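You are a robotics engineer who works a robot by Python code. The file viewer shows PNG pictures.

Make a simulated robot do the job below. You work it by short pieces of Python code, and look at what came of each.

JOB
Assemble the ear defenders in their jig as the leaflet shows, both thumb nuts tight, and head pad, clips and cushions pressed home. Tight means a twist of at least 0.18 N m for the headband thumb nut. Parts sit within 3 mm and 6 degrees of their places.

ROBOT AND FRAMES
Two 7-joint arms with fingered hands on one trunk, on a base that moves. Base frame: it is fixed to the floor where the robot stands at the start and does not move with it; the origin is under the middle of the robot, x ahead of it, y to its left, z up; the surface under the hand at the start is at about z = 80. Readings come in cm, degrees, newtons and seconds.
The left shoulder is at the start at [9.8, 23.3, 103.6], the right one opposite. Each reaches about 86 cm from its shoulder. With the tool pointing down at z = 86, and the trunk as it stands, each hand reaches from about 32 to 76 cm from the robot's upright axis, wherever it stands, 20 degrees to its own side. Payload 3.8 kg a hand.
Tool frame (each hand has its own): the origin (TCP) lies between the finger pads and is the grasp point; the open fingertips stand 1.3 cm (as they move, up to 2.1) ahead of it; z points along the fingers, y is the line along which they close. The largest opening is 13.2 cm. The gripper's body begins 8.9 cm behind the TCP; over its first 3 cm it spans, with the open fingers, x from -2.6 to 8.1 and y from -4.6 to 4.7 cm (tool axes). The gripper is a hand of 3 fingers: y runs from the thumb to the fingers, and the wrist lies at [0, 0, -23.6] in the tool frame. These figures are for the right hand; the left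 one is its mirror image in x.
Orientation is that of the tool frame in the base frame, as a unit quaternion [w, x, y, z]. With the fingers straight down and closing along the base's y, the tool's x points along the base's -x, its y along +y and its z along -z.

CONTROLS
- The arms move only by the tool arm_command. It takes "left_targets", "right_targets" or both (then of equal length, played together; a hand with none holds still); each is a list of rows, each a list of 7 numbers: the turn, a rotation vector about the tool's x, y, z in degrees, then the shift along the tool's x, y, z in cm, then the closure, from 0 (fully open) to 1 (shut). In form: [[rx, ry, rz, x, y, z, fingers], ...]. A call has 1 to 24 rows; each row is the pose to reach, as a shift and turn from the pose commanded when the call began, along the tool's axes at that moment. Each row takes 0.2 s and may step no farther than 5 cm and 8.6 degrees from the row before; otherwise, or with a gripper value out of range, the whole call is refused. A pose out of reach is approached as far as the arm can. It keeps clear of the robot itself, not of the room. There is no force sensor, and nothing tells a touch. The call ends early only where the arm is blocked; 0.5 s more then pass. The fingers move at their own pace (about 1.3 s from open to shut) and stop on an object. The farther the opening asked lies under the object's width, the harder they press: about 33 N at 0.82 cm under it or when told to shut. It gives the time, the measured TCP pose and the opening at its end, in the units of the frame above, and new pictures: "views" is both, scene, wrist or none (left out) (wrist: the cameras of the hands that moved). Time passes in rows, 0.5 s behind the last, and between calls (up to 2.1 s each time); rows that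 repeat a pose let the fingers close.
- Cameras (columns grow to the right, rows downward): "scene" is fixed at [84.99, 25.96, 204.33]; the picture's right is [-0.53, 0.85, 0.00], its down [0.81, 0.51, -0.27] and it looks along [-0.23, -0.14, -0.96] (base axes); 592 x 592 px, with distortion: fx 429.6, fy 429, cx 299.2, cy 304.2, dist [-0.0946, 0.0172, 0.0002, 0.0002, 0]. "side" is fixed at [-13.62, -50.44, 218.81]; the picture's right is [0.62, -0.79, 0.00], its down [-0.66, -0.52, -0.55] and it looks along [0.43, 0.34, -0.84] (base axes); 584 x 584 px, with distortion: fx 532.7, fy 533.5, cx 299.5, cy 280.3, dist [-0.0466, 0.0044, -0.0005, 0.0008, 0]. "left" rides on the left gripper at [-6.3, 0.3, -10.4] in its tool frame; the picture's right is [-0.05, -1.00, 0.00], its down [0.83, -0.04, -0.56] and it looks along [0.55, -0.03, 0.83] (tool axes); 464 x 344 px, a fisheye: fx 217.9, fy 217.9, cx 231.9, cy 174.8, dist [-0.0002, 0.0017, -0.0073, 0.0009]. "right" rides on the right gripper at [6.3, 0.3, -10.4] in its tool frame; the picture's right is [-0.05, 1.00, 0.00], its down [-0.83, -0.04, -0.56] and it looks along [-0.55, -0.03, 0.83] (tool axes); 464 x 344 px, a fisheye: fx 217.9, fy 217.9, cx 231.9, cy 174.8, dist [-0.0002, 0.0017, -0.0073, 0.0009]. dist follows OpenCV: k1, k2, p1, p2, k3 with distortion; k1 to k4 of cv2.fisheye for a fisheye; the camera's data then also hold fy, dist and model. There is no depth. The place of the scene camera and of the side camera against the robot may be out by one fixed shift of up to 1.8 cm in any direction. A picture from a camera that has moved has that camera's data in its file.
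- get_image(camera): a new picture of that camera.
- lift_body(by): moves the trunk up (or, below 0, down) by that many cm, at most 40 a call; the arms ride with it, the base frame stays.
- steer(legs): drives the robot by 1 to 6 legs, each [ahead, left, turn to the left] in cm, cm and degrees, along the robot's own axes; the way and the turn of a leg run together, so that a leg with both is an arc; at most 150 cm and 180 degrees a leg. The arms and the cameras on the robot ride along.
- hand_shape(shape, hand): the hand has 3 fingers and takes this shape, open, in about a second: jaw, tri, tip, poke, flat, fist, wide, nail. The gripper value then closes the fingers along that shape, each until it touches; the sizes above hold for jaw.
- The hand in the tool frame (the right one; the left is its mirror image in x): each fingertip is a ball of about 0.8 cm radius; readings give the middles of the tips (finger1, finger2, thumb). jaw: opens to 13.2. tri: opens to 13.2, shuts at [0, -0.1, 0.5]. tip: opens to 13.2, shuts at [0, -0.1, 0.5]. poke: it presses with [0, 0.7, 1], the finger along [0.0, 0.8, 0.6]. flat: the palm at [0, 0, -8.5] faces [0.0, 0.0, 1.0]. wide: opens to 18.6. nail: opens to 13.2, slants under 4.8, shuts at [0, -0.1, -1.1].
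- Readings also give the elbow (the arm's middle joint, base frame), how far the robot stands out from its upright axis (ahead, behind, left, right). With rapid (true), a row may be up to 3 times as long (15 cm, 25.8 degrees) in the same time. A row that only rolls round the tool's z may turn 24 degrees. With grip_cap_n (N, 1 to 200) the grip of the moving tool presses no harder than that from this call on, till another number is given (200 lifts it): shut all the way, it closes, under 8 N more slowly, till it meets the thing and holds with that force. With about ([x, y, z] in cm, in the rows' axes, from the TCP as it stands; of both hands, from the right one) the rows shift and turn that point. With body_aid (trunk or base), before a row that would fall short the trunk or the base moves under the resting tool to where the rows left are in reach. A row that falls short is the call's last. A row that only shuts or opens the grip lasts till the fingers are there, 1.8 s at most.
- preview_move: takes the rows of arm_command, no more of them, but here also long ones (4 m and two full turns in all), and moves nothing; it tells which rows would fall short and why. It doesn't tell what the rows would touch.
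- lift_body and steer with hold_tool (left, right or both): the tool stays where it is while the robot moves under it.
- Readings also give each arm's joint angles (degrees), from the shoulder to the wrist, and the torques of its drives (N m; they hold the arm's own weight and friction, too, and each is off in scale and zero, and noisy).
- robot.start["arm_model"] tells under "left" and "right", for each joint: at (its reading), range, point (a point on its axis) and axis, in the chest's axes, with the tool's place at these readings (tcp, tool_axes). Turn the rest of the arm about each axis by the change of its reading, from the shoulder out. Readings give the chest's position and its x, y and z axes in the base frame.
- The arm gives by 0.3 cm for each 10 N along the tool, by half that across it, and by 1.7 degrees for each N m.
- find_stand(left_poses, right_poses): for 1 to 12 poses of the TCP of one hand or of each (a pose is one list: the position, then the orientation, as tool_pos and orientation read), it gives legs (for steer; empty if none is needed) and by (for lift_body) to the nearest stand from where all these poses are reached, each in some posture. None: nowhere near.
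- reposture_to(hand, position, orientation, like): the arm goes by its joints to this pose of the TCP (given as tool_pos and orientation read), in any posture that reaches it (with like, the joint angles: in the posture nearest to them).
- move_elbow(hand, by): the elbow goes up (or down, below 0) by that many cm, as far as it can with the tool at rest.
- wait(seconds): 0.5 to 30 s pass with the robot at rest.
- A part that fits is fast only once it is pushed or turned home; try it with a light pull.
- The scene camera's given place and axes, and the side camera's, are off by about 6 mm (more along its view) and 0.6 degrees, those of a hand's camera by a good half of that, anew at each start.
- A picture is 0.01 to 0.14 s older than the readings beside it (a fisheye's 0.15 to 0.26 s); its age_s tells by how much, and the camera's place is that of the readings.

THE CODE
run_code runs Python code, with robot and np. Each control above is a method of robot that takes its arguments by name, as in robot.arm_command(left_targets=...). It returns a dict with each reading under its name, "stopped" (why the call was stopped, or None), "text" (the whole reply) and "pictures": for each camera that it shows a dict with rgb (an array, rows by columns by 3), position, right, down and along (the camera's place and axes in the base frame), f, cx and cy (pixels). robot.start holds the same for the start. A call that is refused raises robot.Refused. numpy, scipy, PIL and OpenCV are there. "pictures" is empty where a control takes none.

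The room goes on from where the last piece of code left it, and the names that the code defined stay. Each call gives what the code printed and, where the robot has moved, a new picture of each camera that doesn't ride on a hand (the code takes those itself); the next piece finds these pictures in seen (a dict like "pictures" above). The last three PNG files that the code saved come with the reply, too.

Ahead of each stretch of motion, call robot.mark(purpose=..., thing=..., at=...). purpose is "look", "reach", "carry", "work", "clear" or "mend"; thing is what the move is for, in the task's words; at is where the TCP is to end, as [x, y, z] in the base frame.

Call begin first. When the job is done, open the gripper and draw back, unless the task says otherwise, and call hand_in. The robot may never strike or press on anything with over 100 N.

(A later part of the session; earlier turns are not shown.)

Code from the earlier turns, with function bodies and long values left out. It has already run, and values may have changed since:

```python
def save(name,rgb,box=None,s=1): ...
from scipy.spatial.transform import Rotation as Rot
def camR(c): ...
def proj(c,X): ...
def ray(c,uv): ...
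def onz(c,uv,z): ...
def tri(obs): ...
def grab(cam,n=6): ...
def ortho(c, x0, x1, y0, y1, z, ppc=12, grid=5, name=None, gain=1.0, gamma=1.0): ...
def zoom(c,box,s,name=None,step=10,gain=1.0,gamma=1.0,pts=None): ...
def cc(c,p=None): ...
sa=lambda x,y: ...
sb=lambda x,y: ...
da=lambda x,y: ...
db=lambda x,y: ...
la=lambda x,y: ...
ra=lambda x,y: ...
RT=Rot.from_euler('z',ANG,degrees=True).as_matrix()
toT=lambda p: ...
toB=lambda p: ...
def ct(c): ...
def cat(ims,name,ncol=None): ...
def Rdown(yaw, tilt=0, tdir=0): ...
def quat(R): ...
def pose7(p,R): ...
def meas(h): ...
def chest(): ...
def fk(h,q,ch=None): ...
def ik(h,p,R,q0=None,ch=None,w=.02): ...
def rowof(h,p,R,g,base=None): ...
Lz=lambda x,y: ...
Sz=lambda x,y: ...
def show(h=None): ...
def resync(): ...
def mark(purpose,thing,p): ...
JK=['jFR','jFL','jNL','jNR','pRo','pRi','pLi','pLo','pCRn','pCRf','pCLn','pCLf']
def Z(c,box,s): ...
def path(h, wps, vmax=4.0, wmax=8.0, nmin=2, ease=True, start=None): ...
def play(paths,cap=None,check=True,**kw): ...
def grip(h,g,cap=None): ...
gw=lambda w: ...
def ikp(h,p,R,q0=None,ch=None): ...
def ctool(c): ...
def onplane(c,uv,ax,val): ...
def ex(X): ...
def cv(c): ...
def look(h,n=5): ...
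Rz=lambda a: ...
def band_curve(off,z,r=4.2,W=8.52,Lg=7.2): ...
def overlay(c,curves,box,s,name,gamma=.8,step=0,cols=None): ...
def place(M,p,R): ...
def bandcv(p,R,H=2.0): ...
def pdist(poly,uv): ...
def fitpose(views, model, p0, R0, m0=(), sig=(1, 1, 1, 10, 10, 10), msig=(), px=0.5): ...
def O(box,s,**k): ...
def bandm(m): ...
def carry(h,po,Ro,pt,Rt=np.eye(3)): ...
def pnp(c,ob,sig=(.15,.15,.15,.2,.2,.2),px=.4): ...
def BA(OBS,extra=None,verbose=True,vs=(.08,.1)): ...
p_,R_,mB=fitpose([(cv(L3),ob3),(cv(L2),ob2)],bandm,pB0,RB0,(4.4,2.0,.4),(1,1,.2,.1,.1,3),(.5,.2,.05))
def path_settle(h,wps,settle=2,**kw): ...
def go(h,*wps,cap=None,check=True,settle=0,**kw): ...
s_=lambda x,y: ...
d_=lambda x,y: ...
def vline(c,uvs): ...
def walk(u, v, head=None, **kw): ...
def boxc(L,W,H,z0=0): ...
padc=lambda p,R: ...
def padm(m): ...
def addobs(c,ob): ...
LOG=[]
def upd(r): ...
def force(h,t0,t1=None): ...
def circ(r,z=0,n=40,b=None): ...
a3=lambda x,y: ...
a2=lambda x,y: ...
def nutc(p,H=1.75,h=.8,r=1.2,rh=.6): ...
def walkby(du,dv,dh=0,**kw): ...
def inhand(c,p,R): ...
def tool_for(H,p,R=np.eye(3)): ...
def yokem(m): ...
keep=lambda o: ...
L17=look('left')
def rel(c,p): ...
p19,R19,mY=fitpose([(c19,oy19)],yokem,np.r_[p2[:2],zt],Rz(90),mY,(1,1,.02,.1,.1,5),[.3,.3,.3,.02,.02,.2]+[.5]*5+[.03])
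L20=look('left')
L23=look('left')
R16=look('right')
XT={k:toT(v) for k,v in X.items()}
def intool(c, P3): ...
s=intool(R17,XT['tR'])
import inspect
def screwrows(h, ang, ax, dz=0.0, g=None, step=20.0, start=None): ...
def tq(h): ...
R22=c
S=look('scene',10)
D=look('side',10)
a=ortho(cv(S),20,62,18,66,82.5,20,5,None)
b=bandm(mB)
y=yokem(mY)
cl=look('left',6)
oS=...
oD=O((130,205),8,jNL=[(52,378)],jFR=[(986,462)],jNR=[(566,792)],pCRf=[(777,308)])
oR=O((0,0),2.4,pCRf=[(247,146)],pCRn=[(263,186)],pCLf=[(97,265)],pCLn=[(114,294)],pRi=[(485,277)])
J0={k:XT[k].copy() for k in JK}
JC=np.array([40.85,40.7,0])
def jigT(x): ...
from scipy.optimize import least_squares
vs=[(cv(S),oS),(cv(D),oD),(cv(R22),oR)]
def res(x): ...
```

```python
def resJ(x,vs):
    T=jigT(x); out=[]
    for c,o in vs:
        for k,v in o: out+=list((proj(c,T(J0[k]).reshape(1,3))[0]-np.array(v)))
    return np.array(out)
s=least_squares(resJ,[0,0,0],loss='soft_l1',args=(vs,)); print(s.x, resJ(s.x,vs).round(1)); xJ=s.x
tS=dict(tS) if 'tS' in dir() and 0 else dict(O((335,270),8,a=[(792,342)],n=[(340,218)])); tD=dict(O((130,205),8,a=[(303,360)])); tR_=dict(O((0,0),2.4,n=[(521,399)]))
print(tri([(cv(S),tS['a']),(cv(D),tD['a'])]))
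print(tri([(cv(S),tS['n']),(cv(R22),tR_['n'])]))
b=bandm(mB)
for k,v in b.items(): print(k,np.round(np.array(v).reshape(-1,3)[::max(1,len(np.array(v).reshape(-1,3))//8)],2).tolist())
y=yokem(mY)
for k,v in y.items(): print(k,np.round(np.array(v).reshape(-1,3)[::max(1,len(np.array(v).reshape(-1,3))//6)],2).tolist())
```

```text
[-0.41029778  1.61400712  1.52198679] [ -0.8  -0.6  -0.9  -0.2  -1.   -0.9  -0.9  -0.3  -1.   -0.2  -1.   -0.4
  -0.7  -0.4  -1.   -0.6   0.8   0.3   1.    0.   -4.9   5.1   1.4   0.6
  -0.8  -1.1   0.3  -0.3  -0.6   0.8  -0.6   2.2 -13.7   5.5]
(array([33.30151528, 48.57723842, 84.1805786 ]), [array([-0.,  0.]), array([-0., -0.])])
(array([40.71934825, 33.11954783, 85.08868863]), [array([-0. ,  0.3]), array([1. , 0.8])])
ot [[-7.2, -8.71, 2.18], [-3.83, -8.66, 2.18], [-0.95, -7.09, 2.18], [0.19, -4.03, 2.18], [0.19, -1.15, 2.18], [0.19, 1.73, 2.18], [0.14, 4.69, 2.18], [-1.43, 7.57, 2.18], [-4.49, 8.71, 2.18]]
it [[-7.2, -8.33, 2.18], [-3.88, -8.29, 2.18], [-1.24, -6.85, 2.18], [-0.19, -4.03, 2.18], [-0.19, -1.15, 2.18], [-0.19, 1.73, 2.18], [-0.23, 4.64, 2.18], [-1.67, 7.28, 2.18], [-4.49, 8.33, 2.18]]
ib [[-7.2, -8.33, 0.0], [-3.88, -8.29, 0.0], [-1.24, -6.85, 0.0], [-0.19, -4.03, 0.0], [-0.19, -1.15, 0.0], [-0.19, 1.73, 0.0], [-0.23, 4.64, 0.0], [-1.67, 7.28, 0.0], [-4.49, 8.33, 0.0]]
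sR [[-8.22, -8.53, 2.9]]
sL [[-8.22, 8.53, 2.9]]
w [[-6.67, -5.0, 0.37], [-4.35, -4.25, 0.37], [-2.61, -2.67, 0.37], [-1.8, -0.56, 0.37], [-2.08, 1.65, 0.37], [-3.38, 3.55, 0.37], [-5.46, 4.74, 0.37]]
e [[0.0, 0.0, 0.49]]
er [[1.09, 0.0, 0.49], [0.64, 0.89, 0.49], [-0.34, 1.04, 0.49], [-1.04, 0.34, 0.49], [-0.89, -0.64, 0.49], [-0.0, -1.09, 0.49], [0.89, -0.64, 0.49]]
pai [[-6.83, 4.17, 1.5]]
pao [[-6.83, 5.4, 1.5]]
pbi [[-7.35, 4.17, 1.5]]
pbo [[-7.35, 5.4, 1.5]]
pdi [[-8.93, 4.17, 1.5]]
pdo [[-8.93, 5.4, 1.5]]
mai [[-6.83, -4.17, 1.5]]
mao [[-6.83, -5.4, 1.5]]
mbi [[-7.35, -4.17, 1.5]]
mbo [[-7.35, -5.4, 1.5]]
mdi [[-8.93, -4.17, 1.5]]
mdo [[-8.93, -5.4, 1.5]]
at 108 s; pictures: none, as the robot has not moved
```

```python
print(len(LOG))
for i,r in enumerate(LOG):
    s='%2d t%5.1f '%(i,r['t'])
    for h in ['left','right']:
        p=toT(r[h+'_tool_pos']); q=r[h+'_orientation']; R=RT.T@Rot.from_quat([q[1],q[2],q[3],q[0]]).as_matrix()
        s+='| %s yaw%5.0f tl%3.0f w%5.2f %s '%(np.round(p,2),np.degrees(np.arctan2(R[1,1],R[0,1]))-90,np.degrees(np.arccos(-R[2,2])),r[h+'_gripper_width'],r[h+'_shape'][:3])
    print(s)
```

```text
44
 0 t 37.7 | [62.63 65.45 86.94] yaw  -47 tl  0 w 1.67 nai | [48.17 41.25 83.38] yaw  -88 tl 19 w 1.90 jaw 
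 1 t 40.0 | [62.75 65.29 87.04] yaw  -47 tl  0 w 1.67 nai | [48.12 41.25 83.41] yaw  -88 tl 19 w 2.00 jaw 
 2 t 41.1 | [62.81 65.44 86.97] yaw  -47 tl  0 w 1.67 nai | [48.39 41.29 84.07] yaw  -88 tl 19 w 1.90 jaw 
 3 t 41.8 | [62.8  65.41 86.95] yaw  -47 tl  0 w 1.67 nai | [48.4  41.26 83.51] yaw  -88 tl 19 w 1.90 jaw 
 4 t 43.1 | [62.8  65.43 86.92] yaw  -47 tl  0 w 1.67 nai | [48.34 41.33 83.45] yaw  -88 tl 19 w 3.29 jaw 
 5 t 46.6 | [62.7  65.44 86.79] yaw  -47 tl  0 w 1.67 nai | [48.96 -4.22 89.98] yaw  -90 tl  0 w 3.93 jaw 
code96:6: RuntimeWarning: invalid value encountered in arccos
  s+='| %s yaw%5.0f tl%3.0f w%5.2f %s '%(np.round(p,2),np.degrees(np.arctan2(R[1,1],R[0,1]))-90,np.degrees(np.arccos(-R[2,2])),r[h+'_gripper_width'],r[h+'_shape'][:3])
 6 t 47.9 | [62.74 64.9  80.43] yaw  -43 tlnan w 1.67 nai | [48.94 -4.2  90.01] yaw  -90 tl  0 w 3.93 jaw 
 7 t 48.6 | [62.57 64.92 79.89] yaw  -43 tlnan w 1.67 nai | [48.94 -4.2  90.  ] yaw  -90 tl  0 w 3.93 jaw 
 8 t 49.1 | [62.56 64.87 79.68] yaw  -43 tlnan w 1.69 nai | [48.92 -4.22 90.02] yaw  -90 tl  0 w 3.93 jaw 
 9 t 49.8 | [62.57 64.87 79.67] yaw  -43 tl  0 w 0.69 nai | [48.92 -4.22 90.  ] yaw  -90 tl  0 w 3.93 jaw 
10 t 51.4 | [62.63 65.06 85.64] yaw  -43 tl  0 w 0.49 nai | [48.94 -4.2  90.  ] yaw  -90 tl  0 w 3.93 jaw 
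11 t 53.0 | [62.62 65.06 85.62] yaw  -43 tlnan w 0.52 nai | [48.72 -4.21 81.88] yaw  -90 tl  0 w 3.66 jaw 
12 t 54.3 | [62.62 65.06 85.62] yaw  -43 tlnan w 0.57 nai | [48.72 -4.22 81.91] yaw  -90 tl  0 w 1.71 jaw 
13 t 56.4 | [62.62 65.05 85.61] yaw  -43 tlnan w 0.57 nai | [53.84  4.   92.96] yaw  -50 tl  0 w 1.70 jaw 
14 t 57.8 | [54.51 67.   85.64] yaw  -43 tl  0 w 0.57 nai | [45.68  6.   93.02] yaw  -50 tl  0 w 1.70 jaw 
15 t 61.3 | [36.87 45.58 84.19] yaw   34 tl  4 w 0.46 nai | [45.73  6.   92.97] yaw  -50 tl  0 w 1.70 jaw 
16 t 62.6 | [36.93 45.57 83.77] yaw   34 tl  5 w 0.44 nai | [45.79  6.06 92.95] yaw  -50 tl  0 w 1.69 jaw 
17 t 64.1 | [36.98 45.52 82.1 ] yaw   34 tl  5 w 0.52 nai | [45.76  6.05 92.93] yaw  -50 tl  0 w 1.65 jaw 
18 t 64.8 | [36.94 45.57 82.2 ] yaw   34 tl  5 w 0.47 nai | [45.78  6.06 92.96] yaw  -50 tl  0 w 1.65 jaw 
19 t 65.9 | [36.93 45.59 82.17] yaw   34 tl  5 w 1.78 nai | [45.79  6.06 92.97] yaw  -50 tl  0 w 1.65 jaw 
20 t 67.2 | [36.89 45.48 86.72] yaw   34 tl  5 w 1.82 nai | [45.79  6.06 92.95] yaw  -50 tl  0 w 1.65 jaw 
21 t 69.7 | [57.58 29.68 84.52] yaw   58 tl  0 w 1.87 nai | [45.78  6.06 92.97] yaw  -50 tl  0 w 1.63 jaw 
22 t 71.3 | [57.54 29.98 79.7 ] yaw   58 tl  0 w 1.92 nai | [45.78  6.06 92.96] yaw  -50 tl  0 w 1.63 jaw 
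23 t 72.0 | [57.49 29.99 79.74] yaw   58 tl  0 w 0.88 nai | [45.75  6.07 92.97] yaw  -50 tl  0 w 1.63 jaw 
24 t 76.2 | [36.8  36.25 84.49] yaw  -33 tl  0 w 0.11 nai | [45.78  6.06 92.98] yaw  -50 tl  0 w 1.63 jaw 
25 t 77.3 | [37.23 36.38 84.17] yaw  -34 tl  6 w 0.11 nai | [45.79  6.06 92.95] yaw  -50 tl  0 w 1.63 jaw 
26 t 78.8 | [37.17 36.28 82.28] yaw  -34 tl  6 w 0.10 nai | [45.78  6.06 92.96] yaw  -50 tl  0 w 1.63 jaw 
27 t 80.1 | [37.29 36.26 82.1 ] yaw  -34 tl  6 w 1.79 nai | [45.79  6.06 92.96] yaw  -50 tl  0 w 1.63 jaw 
28 t 81.8 | [36.99 40.94 90.87] yaw  -30 tl  0 w 1.84 nai | [45.79  6.06 92.96] yaw  -50 tl  0 w 1.63 jaw 
29 t 83.3 | [36.98 41.14 90.88] yaw  -30 tl  0 w 1.84 nai | [45.77  6.09 92.99] yaw  -50 tl  0 w 1.63 jaw 
30 t 84.2 | [37.   41.11 90.87] yaw  -30 tl  0 w12.54 jaw | [45.78  6.06 92.96] yaw  -50 tl  0 w 1.63 jaw 
31 t 85.9 | [37.19 35.97 90.94] yaw  -30 tl  0 w13.09 jaw | [45.78  1.05 93.05] yaw  -50 tl  0 w 1.63 jaw 
32 t 90.8 | [33.78 67.01 89.63] yaw -224 tl  0 w 3.65 jaw | [42.31 27.57 90.85] yaw -238 tl  0 w 1.63 jaw 
33 t 92.5 | [33.13 73.6  86.14] yaw -190 tl  0 w 3.66 jaw | [41.04 32.23 88.81] yaw -195 tl  0 w 1.63 jaw 
34 t 94.0 | [33.17 73.72 81.73] yaw -190 tl  0 w 3.66 jaw | [40.85 32.49 86.15] yaw -195 tl  0 w 1.63 jaw 
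35 t 95.3 | [33.19 73.72 81.75] yaw -190 tl  0 w 1.91 jaw | [40.86 32.48 86.16] yaw -195 tl  0 w 1.63 jaw 
36 t 96.1 | [33.18 73.72 81.74] yaw -190 tl  0 w 1.85 jaw | [40.97 32.59 85.62] yaw -195 tl  0 w 1.63 jaw 
37 t 96.9 | [33.18 73.72 81.74] yaw -190 tl  0 w 1.85 jaw | [40.91 32.47 85.44] yaw -195 tl  0 w 1.63 jaw 
38 t 97.5 | [33.19 73.71 81.74] yaw -190 tl  0 w 1.85 jaw | [40.84 32.56 85.21] yaw -195 tl  0 w 1.63 jaw 
39 t 98.1 | [33.17 73.72 81.76] yaw -190 tl  0 w 1.85 jaw | [40.81 32.47 85.27] yaw -195 tl  0 w 1.63 jaw 
40 t100.3 | [33.16 73.7  81.75] yaw -190 tl  0 w 1.74 jaw | [41.18 32.23 85.1 ] yaw   15 tl  0 w 1.64 jaw 
41 t102.4 | [33.17 73.72 81.77] yaw -190 tl  0 w 1.71 jaw | [40.75 32.36 85.08] yaw -145 tl  0 w 1.69 jaw 
42 t105.5 | [33.13 73.74 81.75] yaw -190 tl  0 w 1.71 jaw | [41.05 32.5  85.01] yaw   23 tl  0 w 3.29 jaw 
43 t108.2 | [33.16 73.75 81.74] yaw -190 tl  0 w 1.79 jaw | [40.99 32.48 84.88] yaw -195 tl  0 w 3.24 jaw
at 108 s; pictures: none, as the robot has not moved
```

```python
def RZYX(yaw,pitch=0,roll=0): return Rot.from_euler('ZYX',[yaw,pitch,roll],degrees=True).as_matrix()
def curves(M,p,R): return [np.array(v).reshape(-1,3)@R.T+p for v in M.values()]
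sRn=np.array([40.72,33.12,84.05]); sLn=np.array([33.3,48.58,84.2])
Rb=RZYX(25.6,0,0.6); pb=(sRn+sLn)/2-Rb@np.array([-8.22,0,2.9]); print(pb)
Ry=RZYX(28,0,0); py=sLn-[0,0,1.92]
TJ=jigT(xJ)
cu=curves(bandm(mB),pb,Rb)+curves(yokem(mY),py,Ry)+curves(yokem(mY),sRn-[0,0,1.92],RZYX(-2))+[TJ(J0[k]) for k in JK]
overlay(cv(S),cu,np.array([335,270,475,385]),8,'a.png')
overlay(cv(D),cu,np.array([130,205,265,315]),8,'b.png')
overlay(cv(R22),cu,np.array([20,30,330,300]),3.6,'c.png')
```

```text
[44.40994171 44.42913186 81.22515901]
at 108 s; pictures: a.png, b.png, c.png
```

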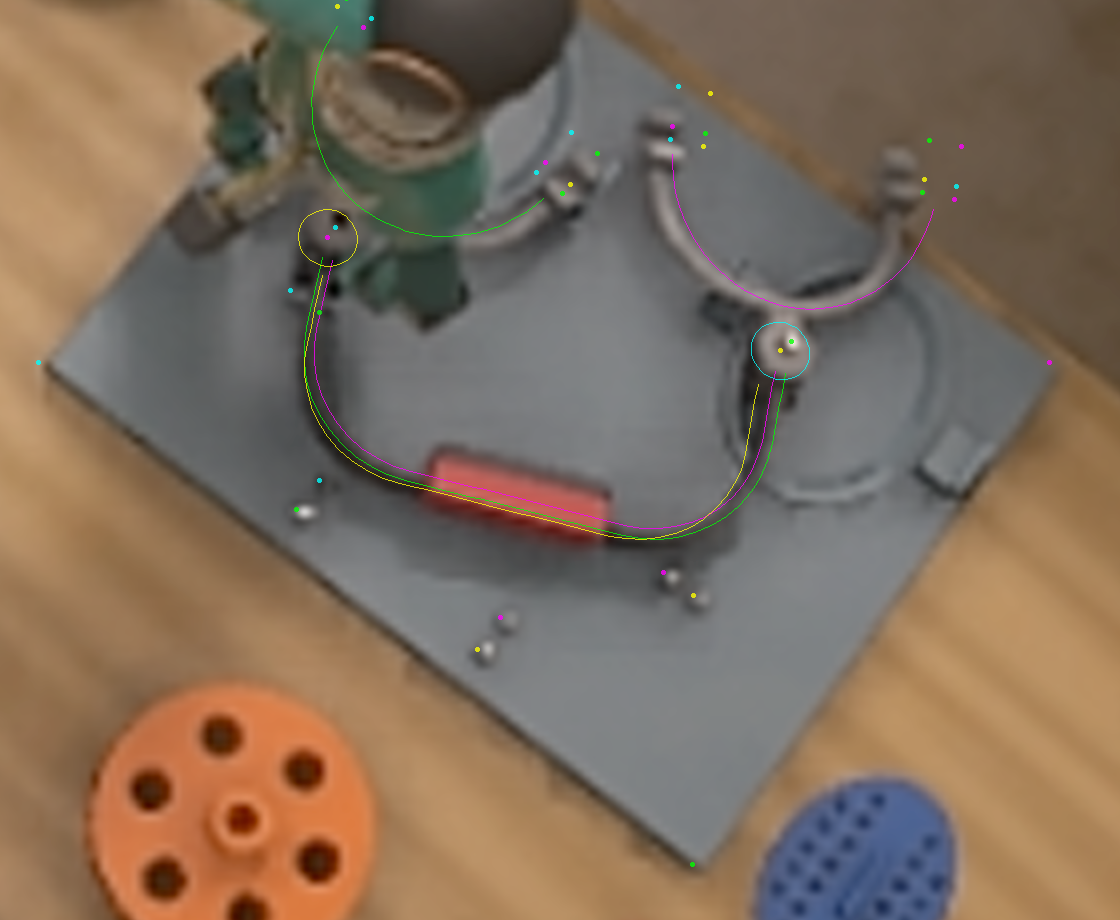

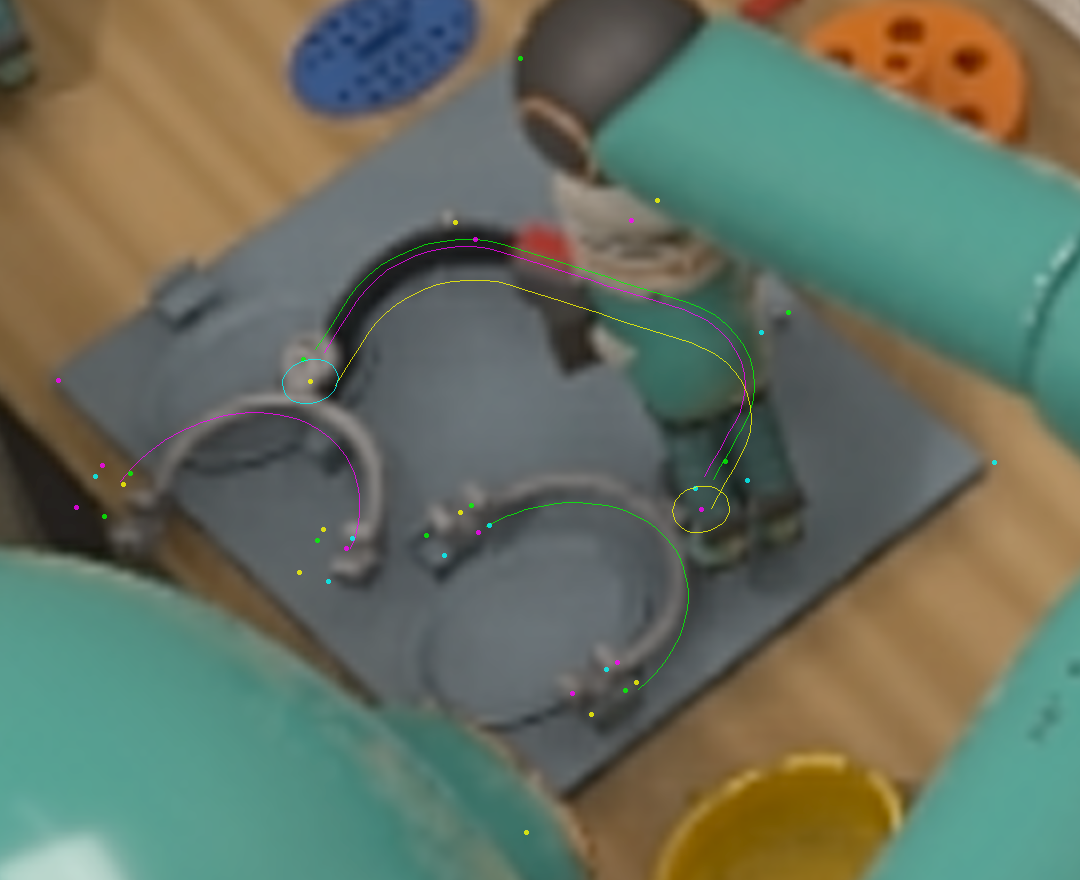

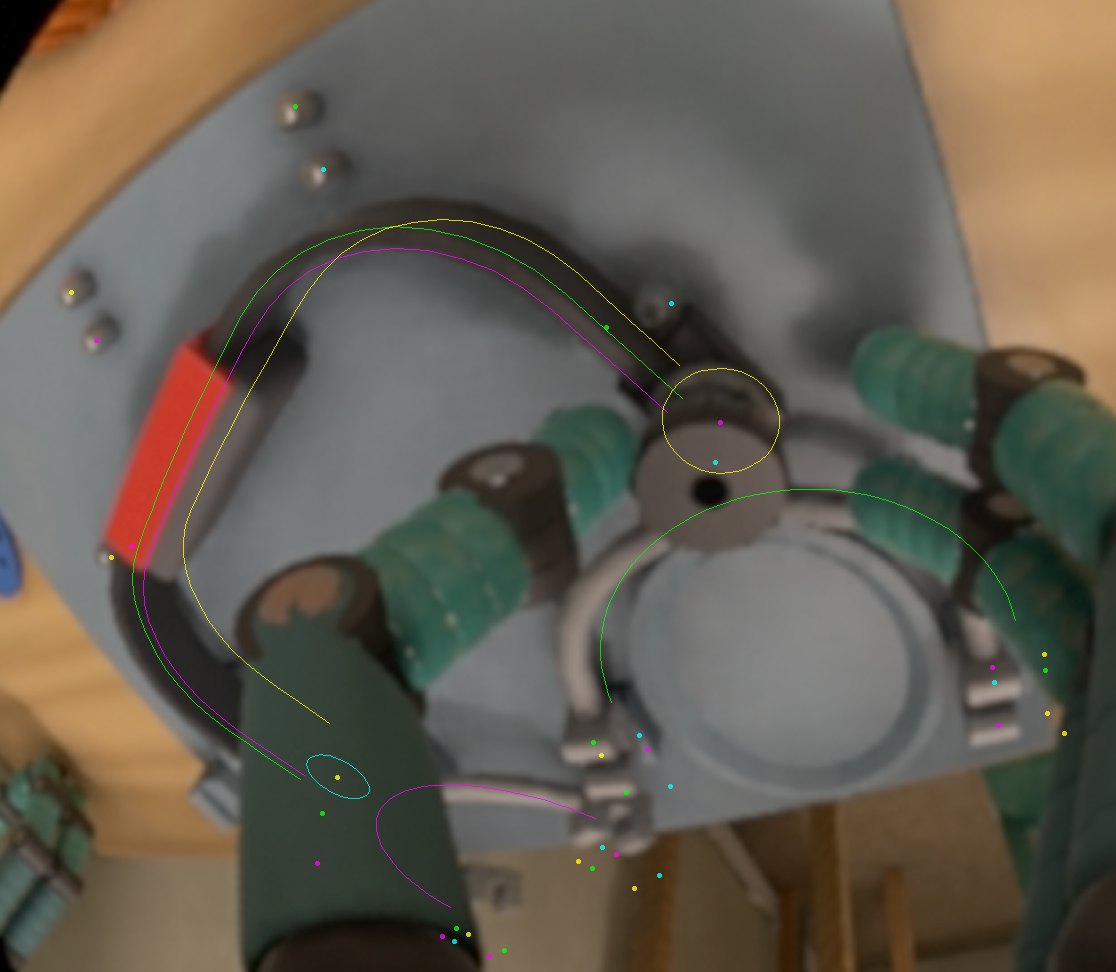

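```python
L27=look('left',10)
overlay(cv(L27),cu,np.array([0,90,100,300]),5,'a.png',gamma=.6)
zoom(R22,(30,70,260,290),5,'b.png',gamma=.6,step=10)
zoom(L27,(0,150,80,290),7,'c.png',gamma=.6,step=10)
```

```text
at 108 s; pictures: a.png, b.png, c.png
```

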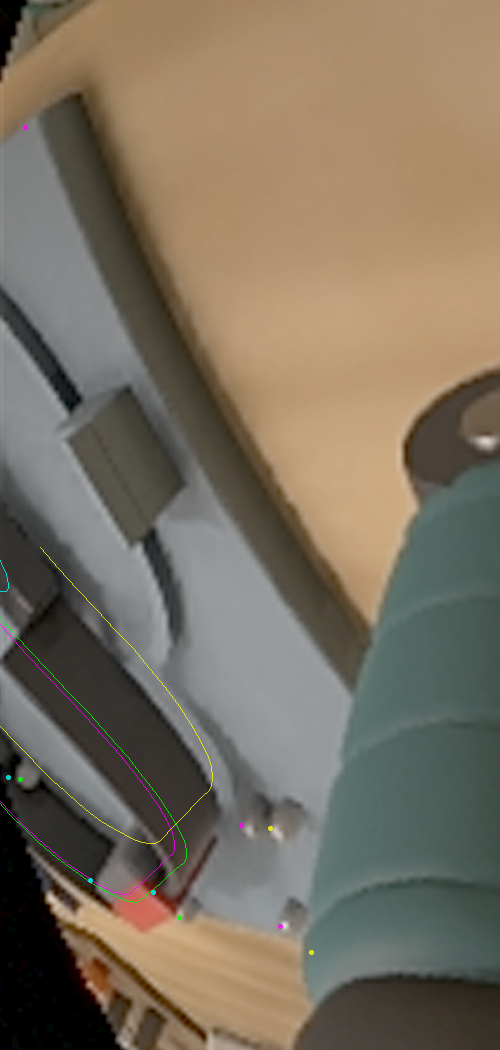

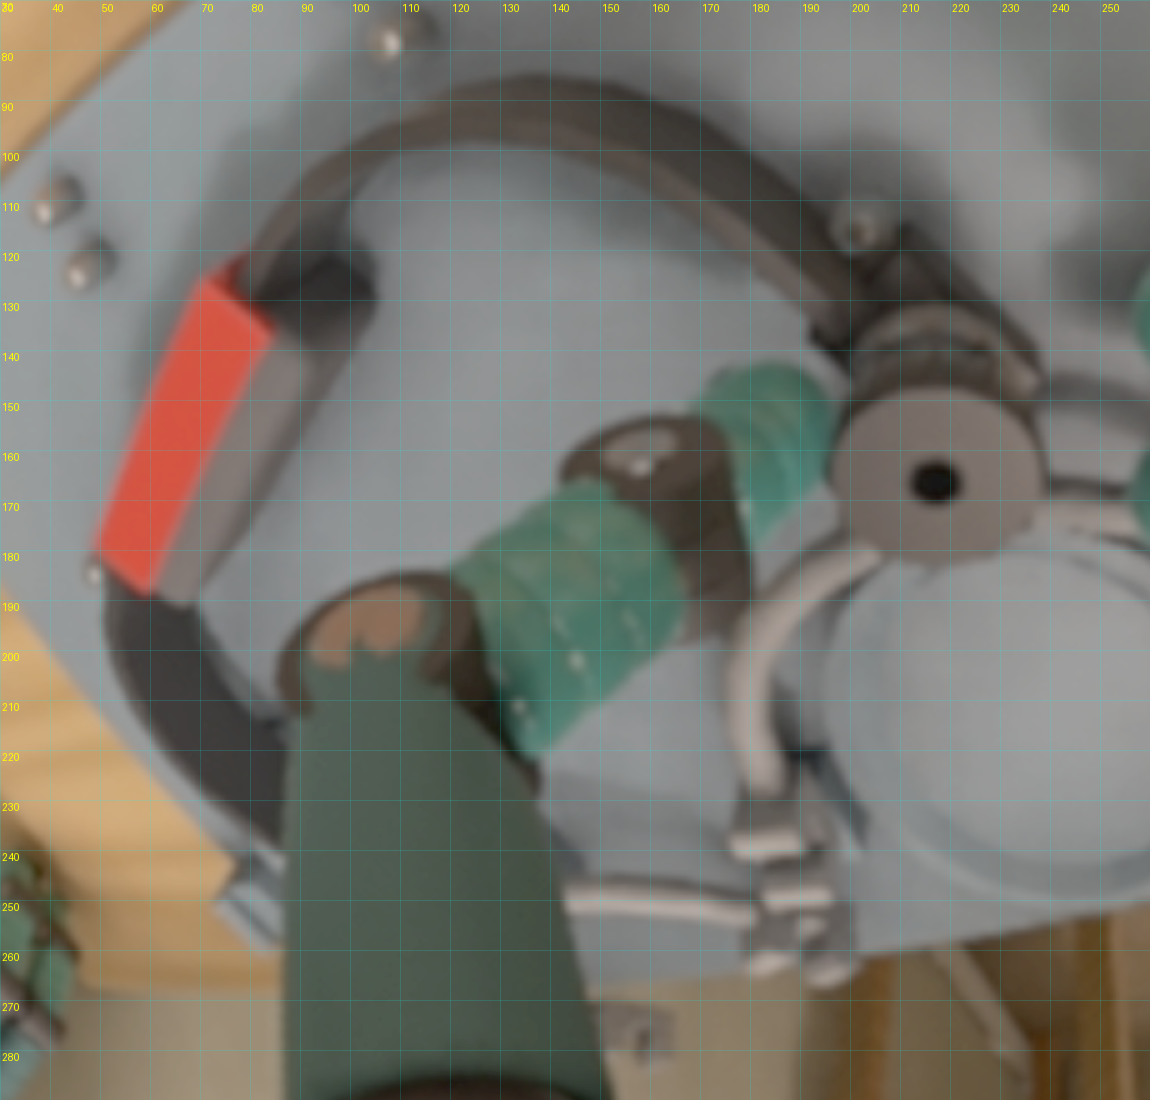

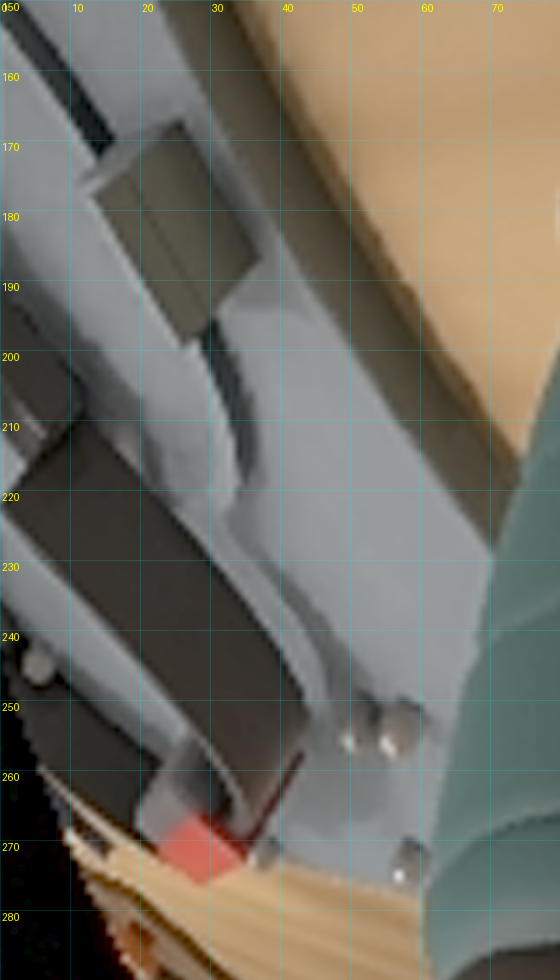

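```python
import copy
def camd(c,d):
    c2=dict(c); Rr=Rot.from_rotvec(np.radians(d[3:6])).as_matrix()
    c2['position']=np.array(c['position'])+d[:3]
    for k in('right','down','along'): c2[k]=Rr@np.array(c[k])
    return c2
def dcurve(c,C,px):
    uv=proj(c,C)
    if len(uv)==1: return list(uv[0]-px)
    a=uv[:-1]; b=uv[1:]; t=np.clip(((px-a)*(b-a)).sum(1)/(((b-a)**2).sum(1)+1e-9),0,1); q=a+t[:,None]*(b-a); d=np.linalg.norm(q-px,axis=1); i=d.argmin()
    n=(b-a)[i]; s=np.sign(n[0]*(px-q[i])[1]-n[1]*(px-q[i])[0]); return [s*d[i]]
def multifit(views,world,x0,sx,px=.6,csig=None,verbose=True):
    # views: [(cam,obs)], world(x)->dict name->points; each camera may shift a little
    n=len(x0); x0=np.array(x0,float); sx=np.array(sx,float)
    cs=[np.array(csig[i] if csig else ([.12]*3+[.2]*3 if c.get('name') in('left','right') else [.2,.2,.05,.02,.02,.05])) for i,(c,o) in enumerate(views)]
    def rr(z,parts=False):
        W=world(z[:n]); out=[]
        for i,(c,o) in enumerate(views):
            c2=camd(c,z[n+6*i:n+6*i+6]); e=[]
            for k,p in o: e.append((k,dcurve(c2,np.array(W[k]).reshape(-1,3),np.array(p))))
            out.append(e)
        if parts: return out
        return np.r_[[v/px for e in out for k,d in e for v in d],(z[:n]-x0)/sx,z[n:]/np.concatenate(cs)]
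    s=least_squares(rr,np.r_[x0,np.zeros(6*len(views))],loss='soft_l1',f_scale=1.5)
    sd=np.sqrt(np.diag(np.linalg.inv(s.jac.T@s.jac)))[:n]
    if verbose:
        for i,e in enumerate(rr(s.x,True)): print(views[i][0].get('name'),s.x[n+6*i:n+6*i+6].round(2),' '.join('%s%s'%(k,np.round(d,1).tolist()) for k,d in e))
        print('x',s.x[:n].round(2),'\nsd',sd.round(2))
    return s.x[:n],[camd(c,s.x[n+6*i:n+6*i+6]) for i,(c,o) in enumerate(views)]
BM=bandm(mB); BM={k:np.array(v).reshape(-1,3) for k,v in BM.items()}
BM['ob']=BM['ot']*[1,1,0]; BM['ct']=(BM['ot']+BM['it'])/2
def bandW(x,m):
    M=dict(BM); xo,xi,hl,zt,y0=m
    M.update(qRo=[xo,y0-hl,zt],qRi=[xi,y0-hl,zt],qLo=[xo,y0+hl,zt],qLi=[xi,y0+hl,zt])
    R=RZYX(*x[3:6]); return {k:np.array(v).reshape(-1,3)@R.T+x[:3] for k,v in M.items()}
def jigW(x): T=jigT(x); return {k:T(v) for k,v in J0.items()}
def W1(x):
    W=jigW(x[:3]); W.update(bandW(x[3:9],x[9:14])); R=RZYX(*x[6:9]); W['nut']=R@np.array([-8.22,-8.53,x[14]])+x[3:6]; return W
oR=O((0,0),2.4,pCRf=[(247,146)],pCRn=[(263,186)],pCLf=[(97,265)],pCLn=[(114,294)],pRo=[(485,277)],pLo=[(119,443)])+O((30,70),5,ct=[(250,280),(290,215),(340,168),(410,135),(500,128),(590,145),(680,185),(760,250),(820,310)],ot=[(105,610),(112,680),(150,750),(200,810)],ib=[(215,640),(245,700)],ob=[(550,75),(660,105),(760,175)],qRo=[(205,275)],qRi=[(275,330)],qLi=[(152,597)],qLo=[(92,555)],nut=[(936,483)])
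oL=O((0,150),7,ob=[(100,435),(200,535),(270,630),(303,700)],ot=[(5,520),(100,625),(200,750)],qLi=[(203,812)],qLo=[(245,855)],qRo=[(200,885)],qRi=[(158,845)],pLi=[(350,740)],pLo=[(392,744)],pCLf=[(402,873)],pRi=[(35,668)])+O((0,90),5,jNL=[(40,113)])
oS2=oS+O((335,270),8,sL=[(792,342)],nut=[(340,218)],qRi=[(436,457)],qLi=[(610,497)],qRo=[(429,486)],qLo=[(604,526)])
oD2=oD[:2]+oD[3:]+O((130,205),8,ot=[(345,300),(400,245),(470,225)],ib=[(365,325),(410,280),(470,265)],pLo=[(448,217)])
x1,cams=multifit([(cv(S),oS2),(cv(D),oD2),(cv(R22),oR),(cv(L27),oL)],W1,[*xJ,44.4,44.4,81.8,25.6,0,2,.5,-.7,3.2,2.5,0,3.9],[2,2,3,2,2,2,10,10,10,.3,.3,.5,.4,.6,.5])
W=W1(x1); print(W['sL'],W['sR'],W['nut'])
```

```text
scene [ 0.04  0.03  0.    0.   -0.   -0.01] jFR[0.1, -0.6] jFL[-0.3, 0.2] jNL[-0.1, -0.2] pCRf[-0.1, -0.2] pCLf[-0.3, 0.0] pCLn[-0.3, -0.1] pLo[0.0, -0.0] pLi[-0.3, -0.3] sL[0.6, -0.5] nut[0.1, 0.1] qRi[-0.0, -0.1] qLi[0.4, 0.4] qRo[-0.1, 0.6] qLo[0.4, 1.0]
side [ 0.06  0.08  0.01  0.   -0.   -0.01] jNL[0.1, -0.1] jFR[0.2, 0.2] pCRf[0.7, 0.6] ot[-1.0] ot[-0.8] ot[-0.0] ib[-0.6] ib[-0.2] ib[-0.1] pLo[0.4, 0.5]
right [-0.08  0.07  0.17 -0.02 -0.2   0.24] pCRf[-1.2, -0.2] pCRn[-0.3, 0.5] pCLf[-0.5, 0.2] pCLn[-0.8, 1.6] pRo[1.8, 0.0] pLo[0.6, -1.0] ct[0.1] ct[-0.0] ct[0.2] ct[0.3] ct[-0.3] ct[-0.2] ct[0.8] ct[0.9] ct[-0.2] ot[-0.0] ot[0.8] ot[0.8] ot[1.6] ib[-4.4] ib[-2.5] ob[-0.0] ob[-1.3] ob[-2.0] qRo[0.6, -0.1] qRi[-0.3, 0.2] qLi[-0.5, 0.1] qLo[0.7, -0.5] nut[-0.2, -0.0]
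left [ 0.04 -0.12  0.03 -0.09 -0.04 -0.01] ob[0.4] ob[1.6] ob[1.2] ob[0.5] ot[-0.9] ot[-0.9] ot[-1.5] qLi[-1.4, 0.1] qLo[-0.0, 0.4] qRo[0.1, -0.2] qRi[-0.1, 0.1] pLi[0.1, -1.0] pLo[0.1, -1.0] pCLf[6.2, 5.4] pRi[-0.3, -0.3] jNL[-0.0, 0.6]
x [-4.700e-01  1.900e+00  1.190e+00  4.456e+01  4.458e+01  8.204e+01
  2.557e+01 -1.770e+00  2.170e+00  5.300e-01 -7.600e-01  3.250e+00
  2.510e+00 -5.000e-02  3.930e+00] 
sd [0.09 0.1  0.17 0.1  0.11 0.07 0.35 0.85 0.39 0.05 0.04 0.04 0.08 0.08
 0.15]
[[33.42535789 48.58346716 85.00297121]] [[40.80247845 33.21456991 84.35590882]] [40.79070149 33.16578838 85.38028966]
at 108 s; pictures: none, as the robot has not moved
```

```python
YM={k:np.array(v).reshape(-1,3) for k,v in yokem(mY).items()}
for s_ in 'pm':
    YM[s_+'A']=(YM[s_+'ai']+YM[s_+'ao']+YM[s_+'bi']+YM[s_+'bo'])/4
    YM[s_+'D']=(YM[s_+'di']+YM[s_+'do'])/2+[.26,0,0]
def yokeW(x): R=RZYX(*x[3:6]); return {k:v@R.T+x[:3] for k,v in YM.items()}
z6=[[1e-3]*6]*4
a=O((335,270),8,e=[(787,348)],mA=[(665,152)],mD=[(661,124)],pA=[(903,188)],pD=[(899,160)],w=[(660,205),(690,262),(745,298),(830,305),(880,265)])
b=O((130,205),8,e=[(310,355)],mA=[(357,533)],mD=[(350,566)],pA=[(143,500)],pD=[(128,535)],w=[(175,455),(225,412),(290,400),(350,425),(377,485)])
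c=O((30,70),5,w=[(600,900),(720,910)],mA=[(775,962)],mD=[(828,975)])
xyL,_=multifit([(cams[0],a),(cams[1],b),(cams[2],c)],yokeW,[33.4,48.6,83.2,30,-10,0],[1,1,1,20,20,20],csig=z6)
a=O((335,270),8,pA=[(560,197)],pD=[(586,175)],w=[(490,240),(525,220)])
b=O((130,205),8,pA=[(468,498)],pD=[(440,517)],mA=[(603,660)],mD=[(572,685)],w=[(520,485),(590,480),(650,510),(680,575),(655,635)])
c=O((30,70),5,w=[(850,562),(780,615),(750,700),(760,765),(1090,518)],pA=[(768,847)],pD=[(797,897)])+O((20,30),3.6,mA=[(993,692)],mD=[(995,737)])
xyR,_=multifit([(cams[0],a),(cams[1],b),(cams[2],c)],yokeW,[40.8,33.2,82.4,-5,0,0],[1,1,1,20,20,20],csig=z6)
xJ=x1[:3]; TJ=jigT(xJ)
for x in (xyL,xyR):
    W=yokeW(x); print({k:W[k].round(2).tolist() for k in('e','pA','pD','mA','mD')})
print(TJ([[32.8,32.15,0],[32.8,49.2,0],[40.9,32.2,0],[40.83,49.23,0]]).round(2))
```

```text
scene [-0.  0.  0.  0.  0. -0.] e[0.1, -0.0] mA[0.1, -0.5] mD[0.3, -1.4] pA[0.3, 0.6] pD[0.3, -0.3] w[-0.2] w[0.7] w[0.3] w[-0.2] w[-0.7]
side [ 0. -0. -0. -0. -0. -0.] e[-0.1, -0.1] mA[0.4, -0.5] mD[-0.0, 0.2] pA[-0.3, 0.0] pD[0.2, 0.4] w[0.3] w[0.2] w[-0.4] w[-0.4] w[-0.5]
right [ 0. -0. -0. -0. -0. -0.] w[-0.2] w[-1.2] mA[-1.2, 0.7] mD[1.4, -0.1]
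x [ 33.83  48.64  83.88  34.72 -16.56  -8.37] 
sd [0.07 0.08 0.12 0.71 1.01 0.95]
scene [-0.  0.  0.  0.  0. -0.] pA[0.6, -0.9] pD[0.8, -1.6] w[0.1] w[-0.9]
side [-0. -0. -0. -0.  0.  0.] pA[0.3, 0.1] pD[-0.6, 0.6] mA[0.0, 0.6] mD[-0.5, 0.4] w[0.5] w[0.4] w[-0.0] w[0.3] w[-0.4]
right [ 0.  0.  0.  0. -0. -0.] w[-0.3] w[0.4] w[-1.3] w[-2.2] w[-0.4] pA[-0.3, -0.1] pD[0.2, -0.5] mA[1.1, 1.1] mD[0.3, -0.4]
x [40.83 33.29 83.27 -5.64 -4.68  0.09] 
sd [0.05 0.1  0.14 0.68 0.91 0.63]
{'e': [[33.68, 48.61, 84.35]], 'pA': [[25.24, 48.71, 82.61]], 'pD': [[24.0, 47.84, 82.16]], 'mA': [[30.31, 40.7, 83.95]], 'mD': [[29.06, 39.84, 83.5]]}
{'e': [[40.79, 33.29, 83.76]], 'pA': [[34.14, 38.76, 84.19]], 'pD': [[32.58, 38.91, 84.07]], 'mA': [[33.21, 29.23, 84.18]], 'mD': [[31.64, 29.39, 84.05]]}
[[32.51 33.89  0.  ]
 [32.15 50.93  0.  ]
 [40.6  34.1   0.  ]
 [40.18 51.13  0.  ]]
at 108 s; pictures: none, as the robot has not moved
```

```python
zoom(L23,(0,0,464,344),2.4,'a.png',gamma=.7,step=0)
zoom(L20,(0,0,464,344),2.4,'b.png',gamma=.7,step=0)
zoom(R16,(130,40,330,240),5,'c.png',gamma=.6,step=10)
```

```text
at 108 s; pictures: a.png, b.png, c.png
```

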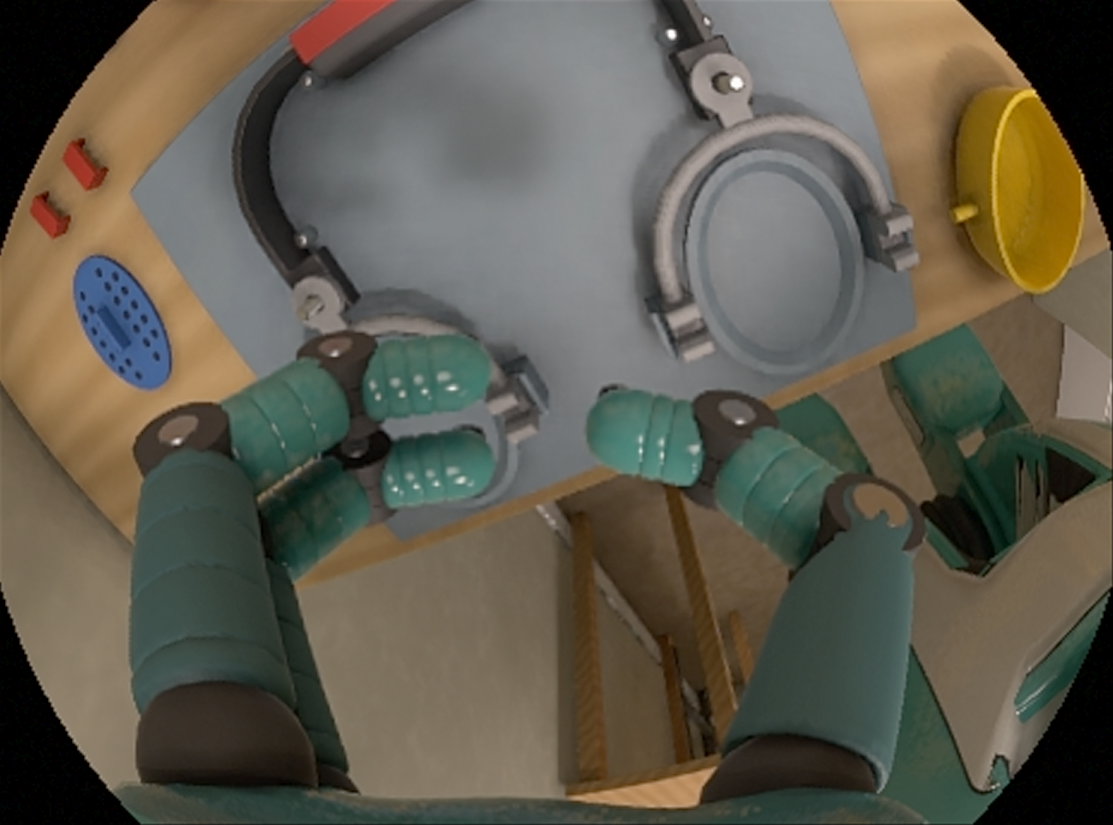

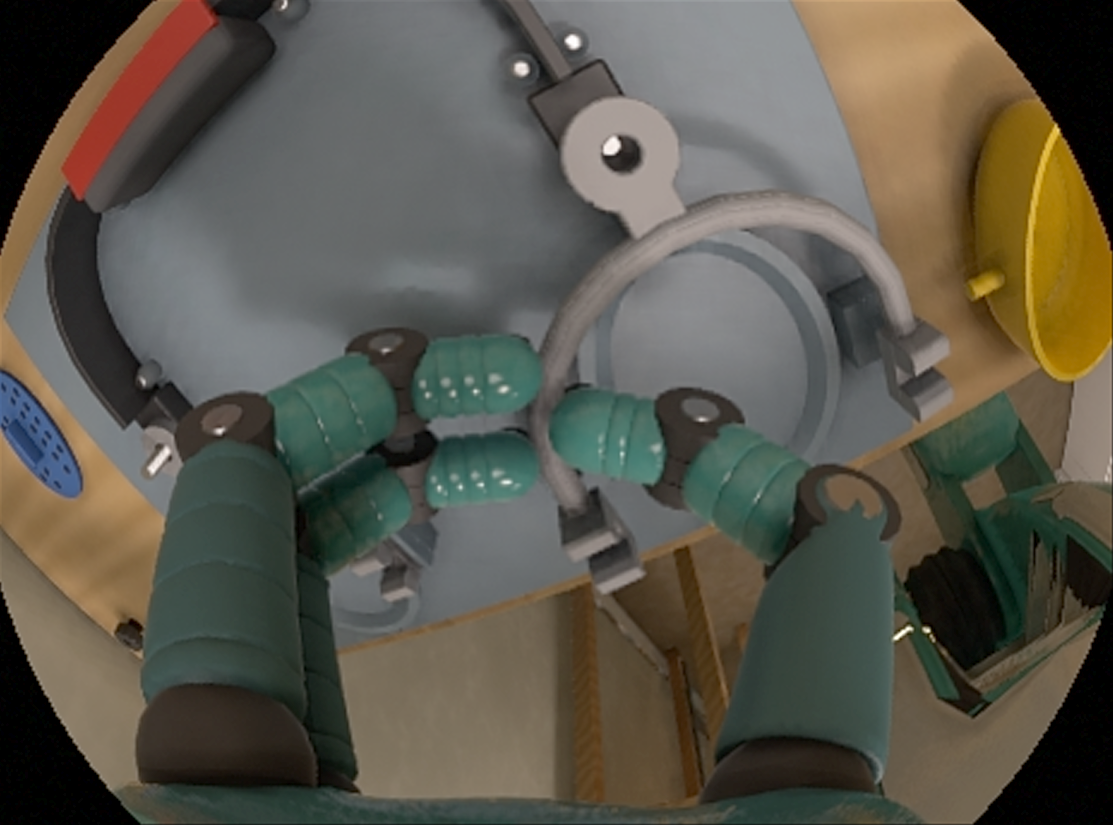

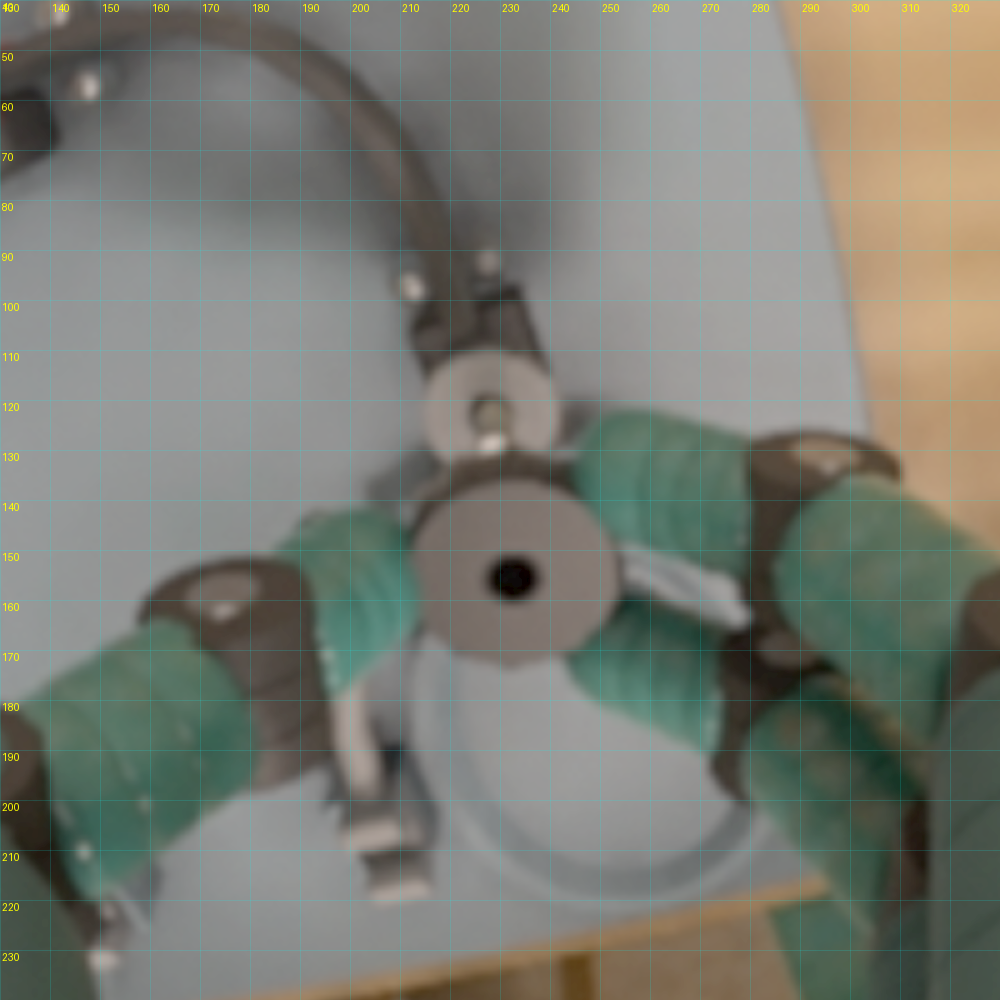

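```python
cat([zoom(L23,(265,0,335,70),8,None,gamma=.6,step=10),zoom(L23,(100,85,170,155),8,None,gamma=.6,step=10),zoom(L23,(340,65,410,135),8,None,gamma=.6,step=10),zoom(L23,(250,100,320,170),8,None,gamma=.6,step=10)],'a.png',2)
cat([zoom(L20,(30,140,100,210),8,None,gamma=.6,step=10),zoom(L20,(330,100,400,170),8,None,gamma=.6,step=10),zoom(L23,(185,135,255,205),8,None,gamma=.6,step=10),zoom(L20,(130,195,200,265),8,None,gamma=.6,step=10)],'b.png',2)
zoom(L17,(0,0,464,344),2.4,'c.png',gamma=.7,step=0)
```

```text
at 108 s; pictures: a.png, b.png, c.png
```

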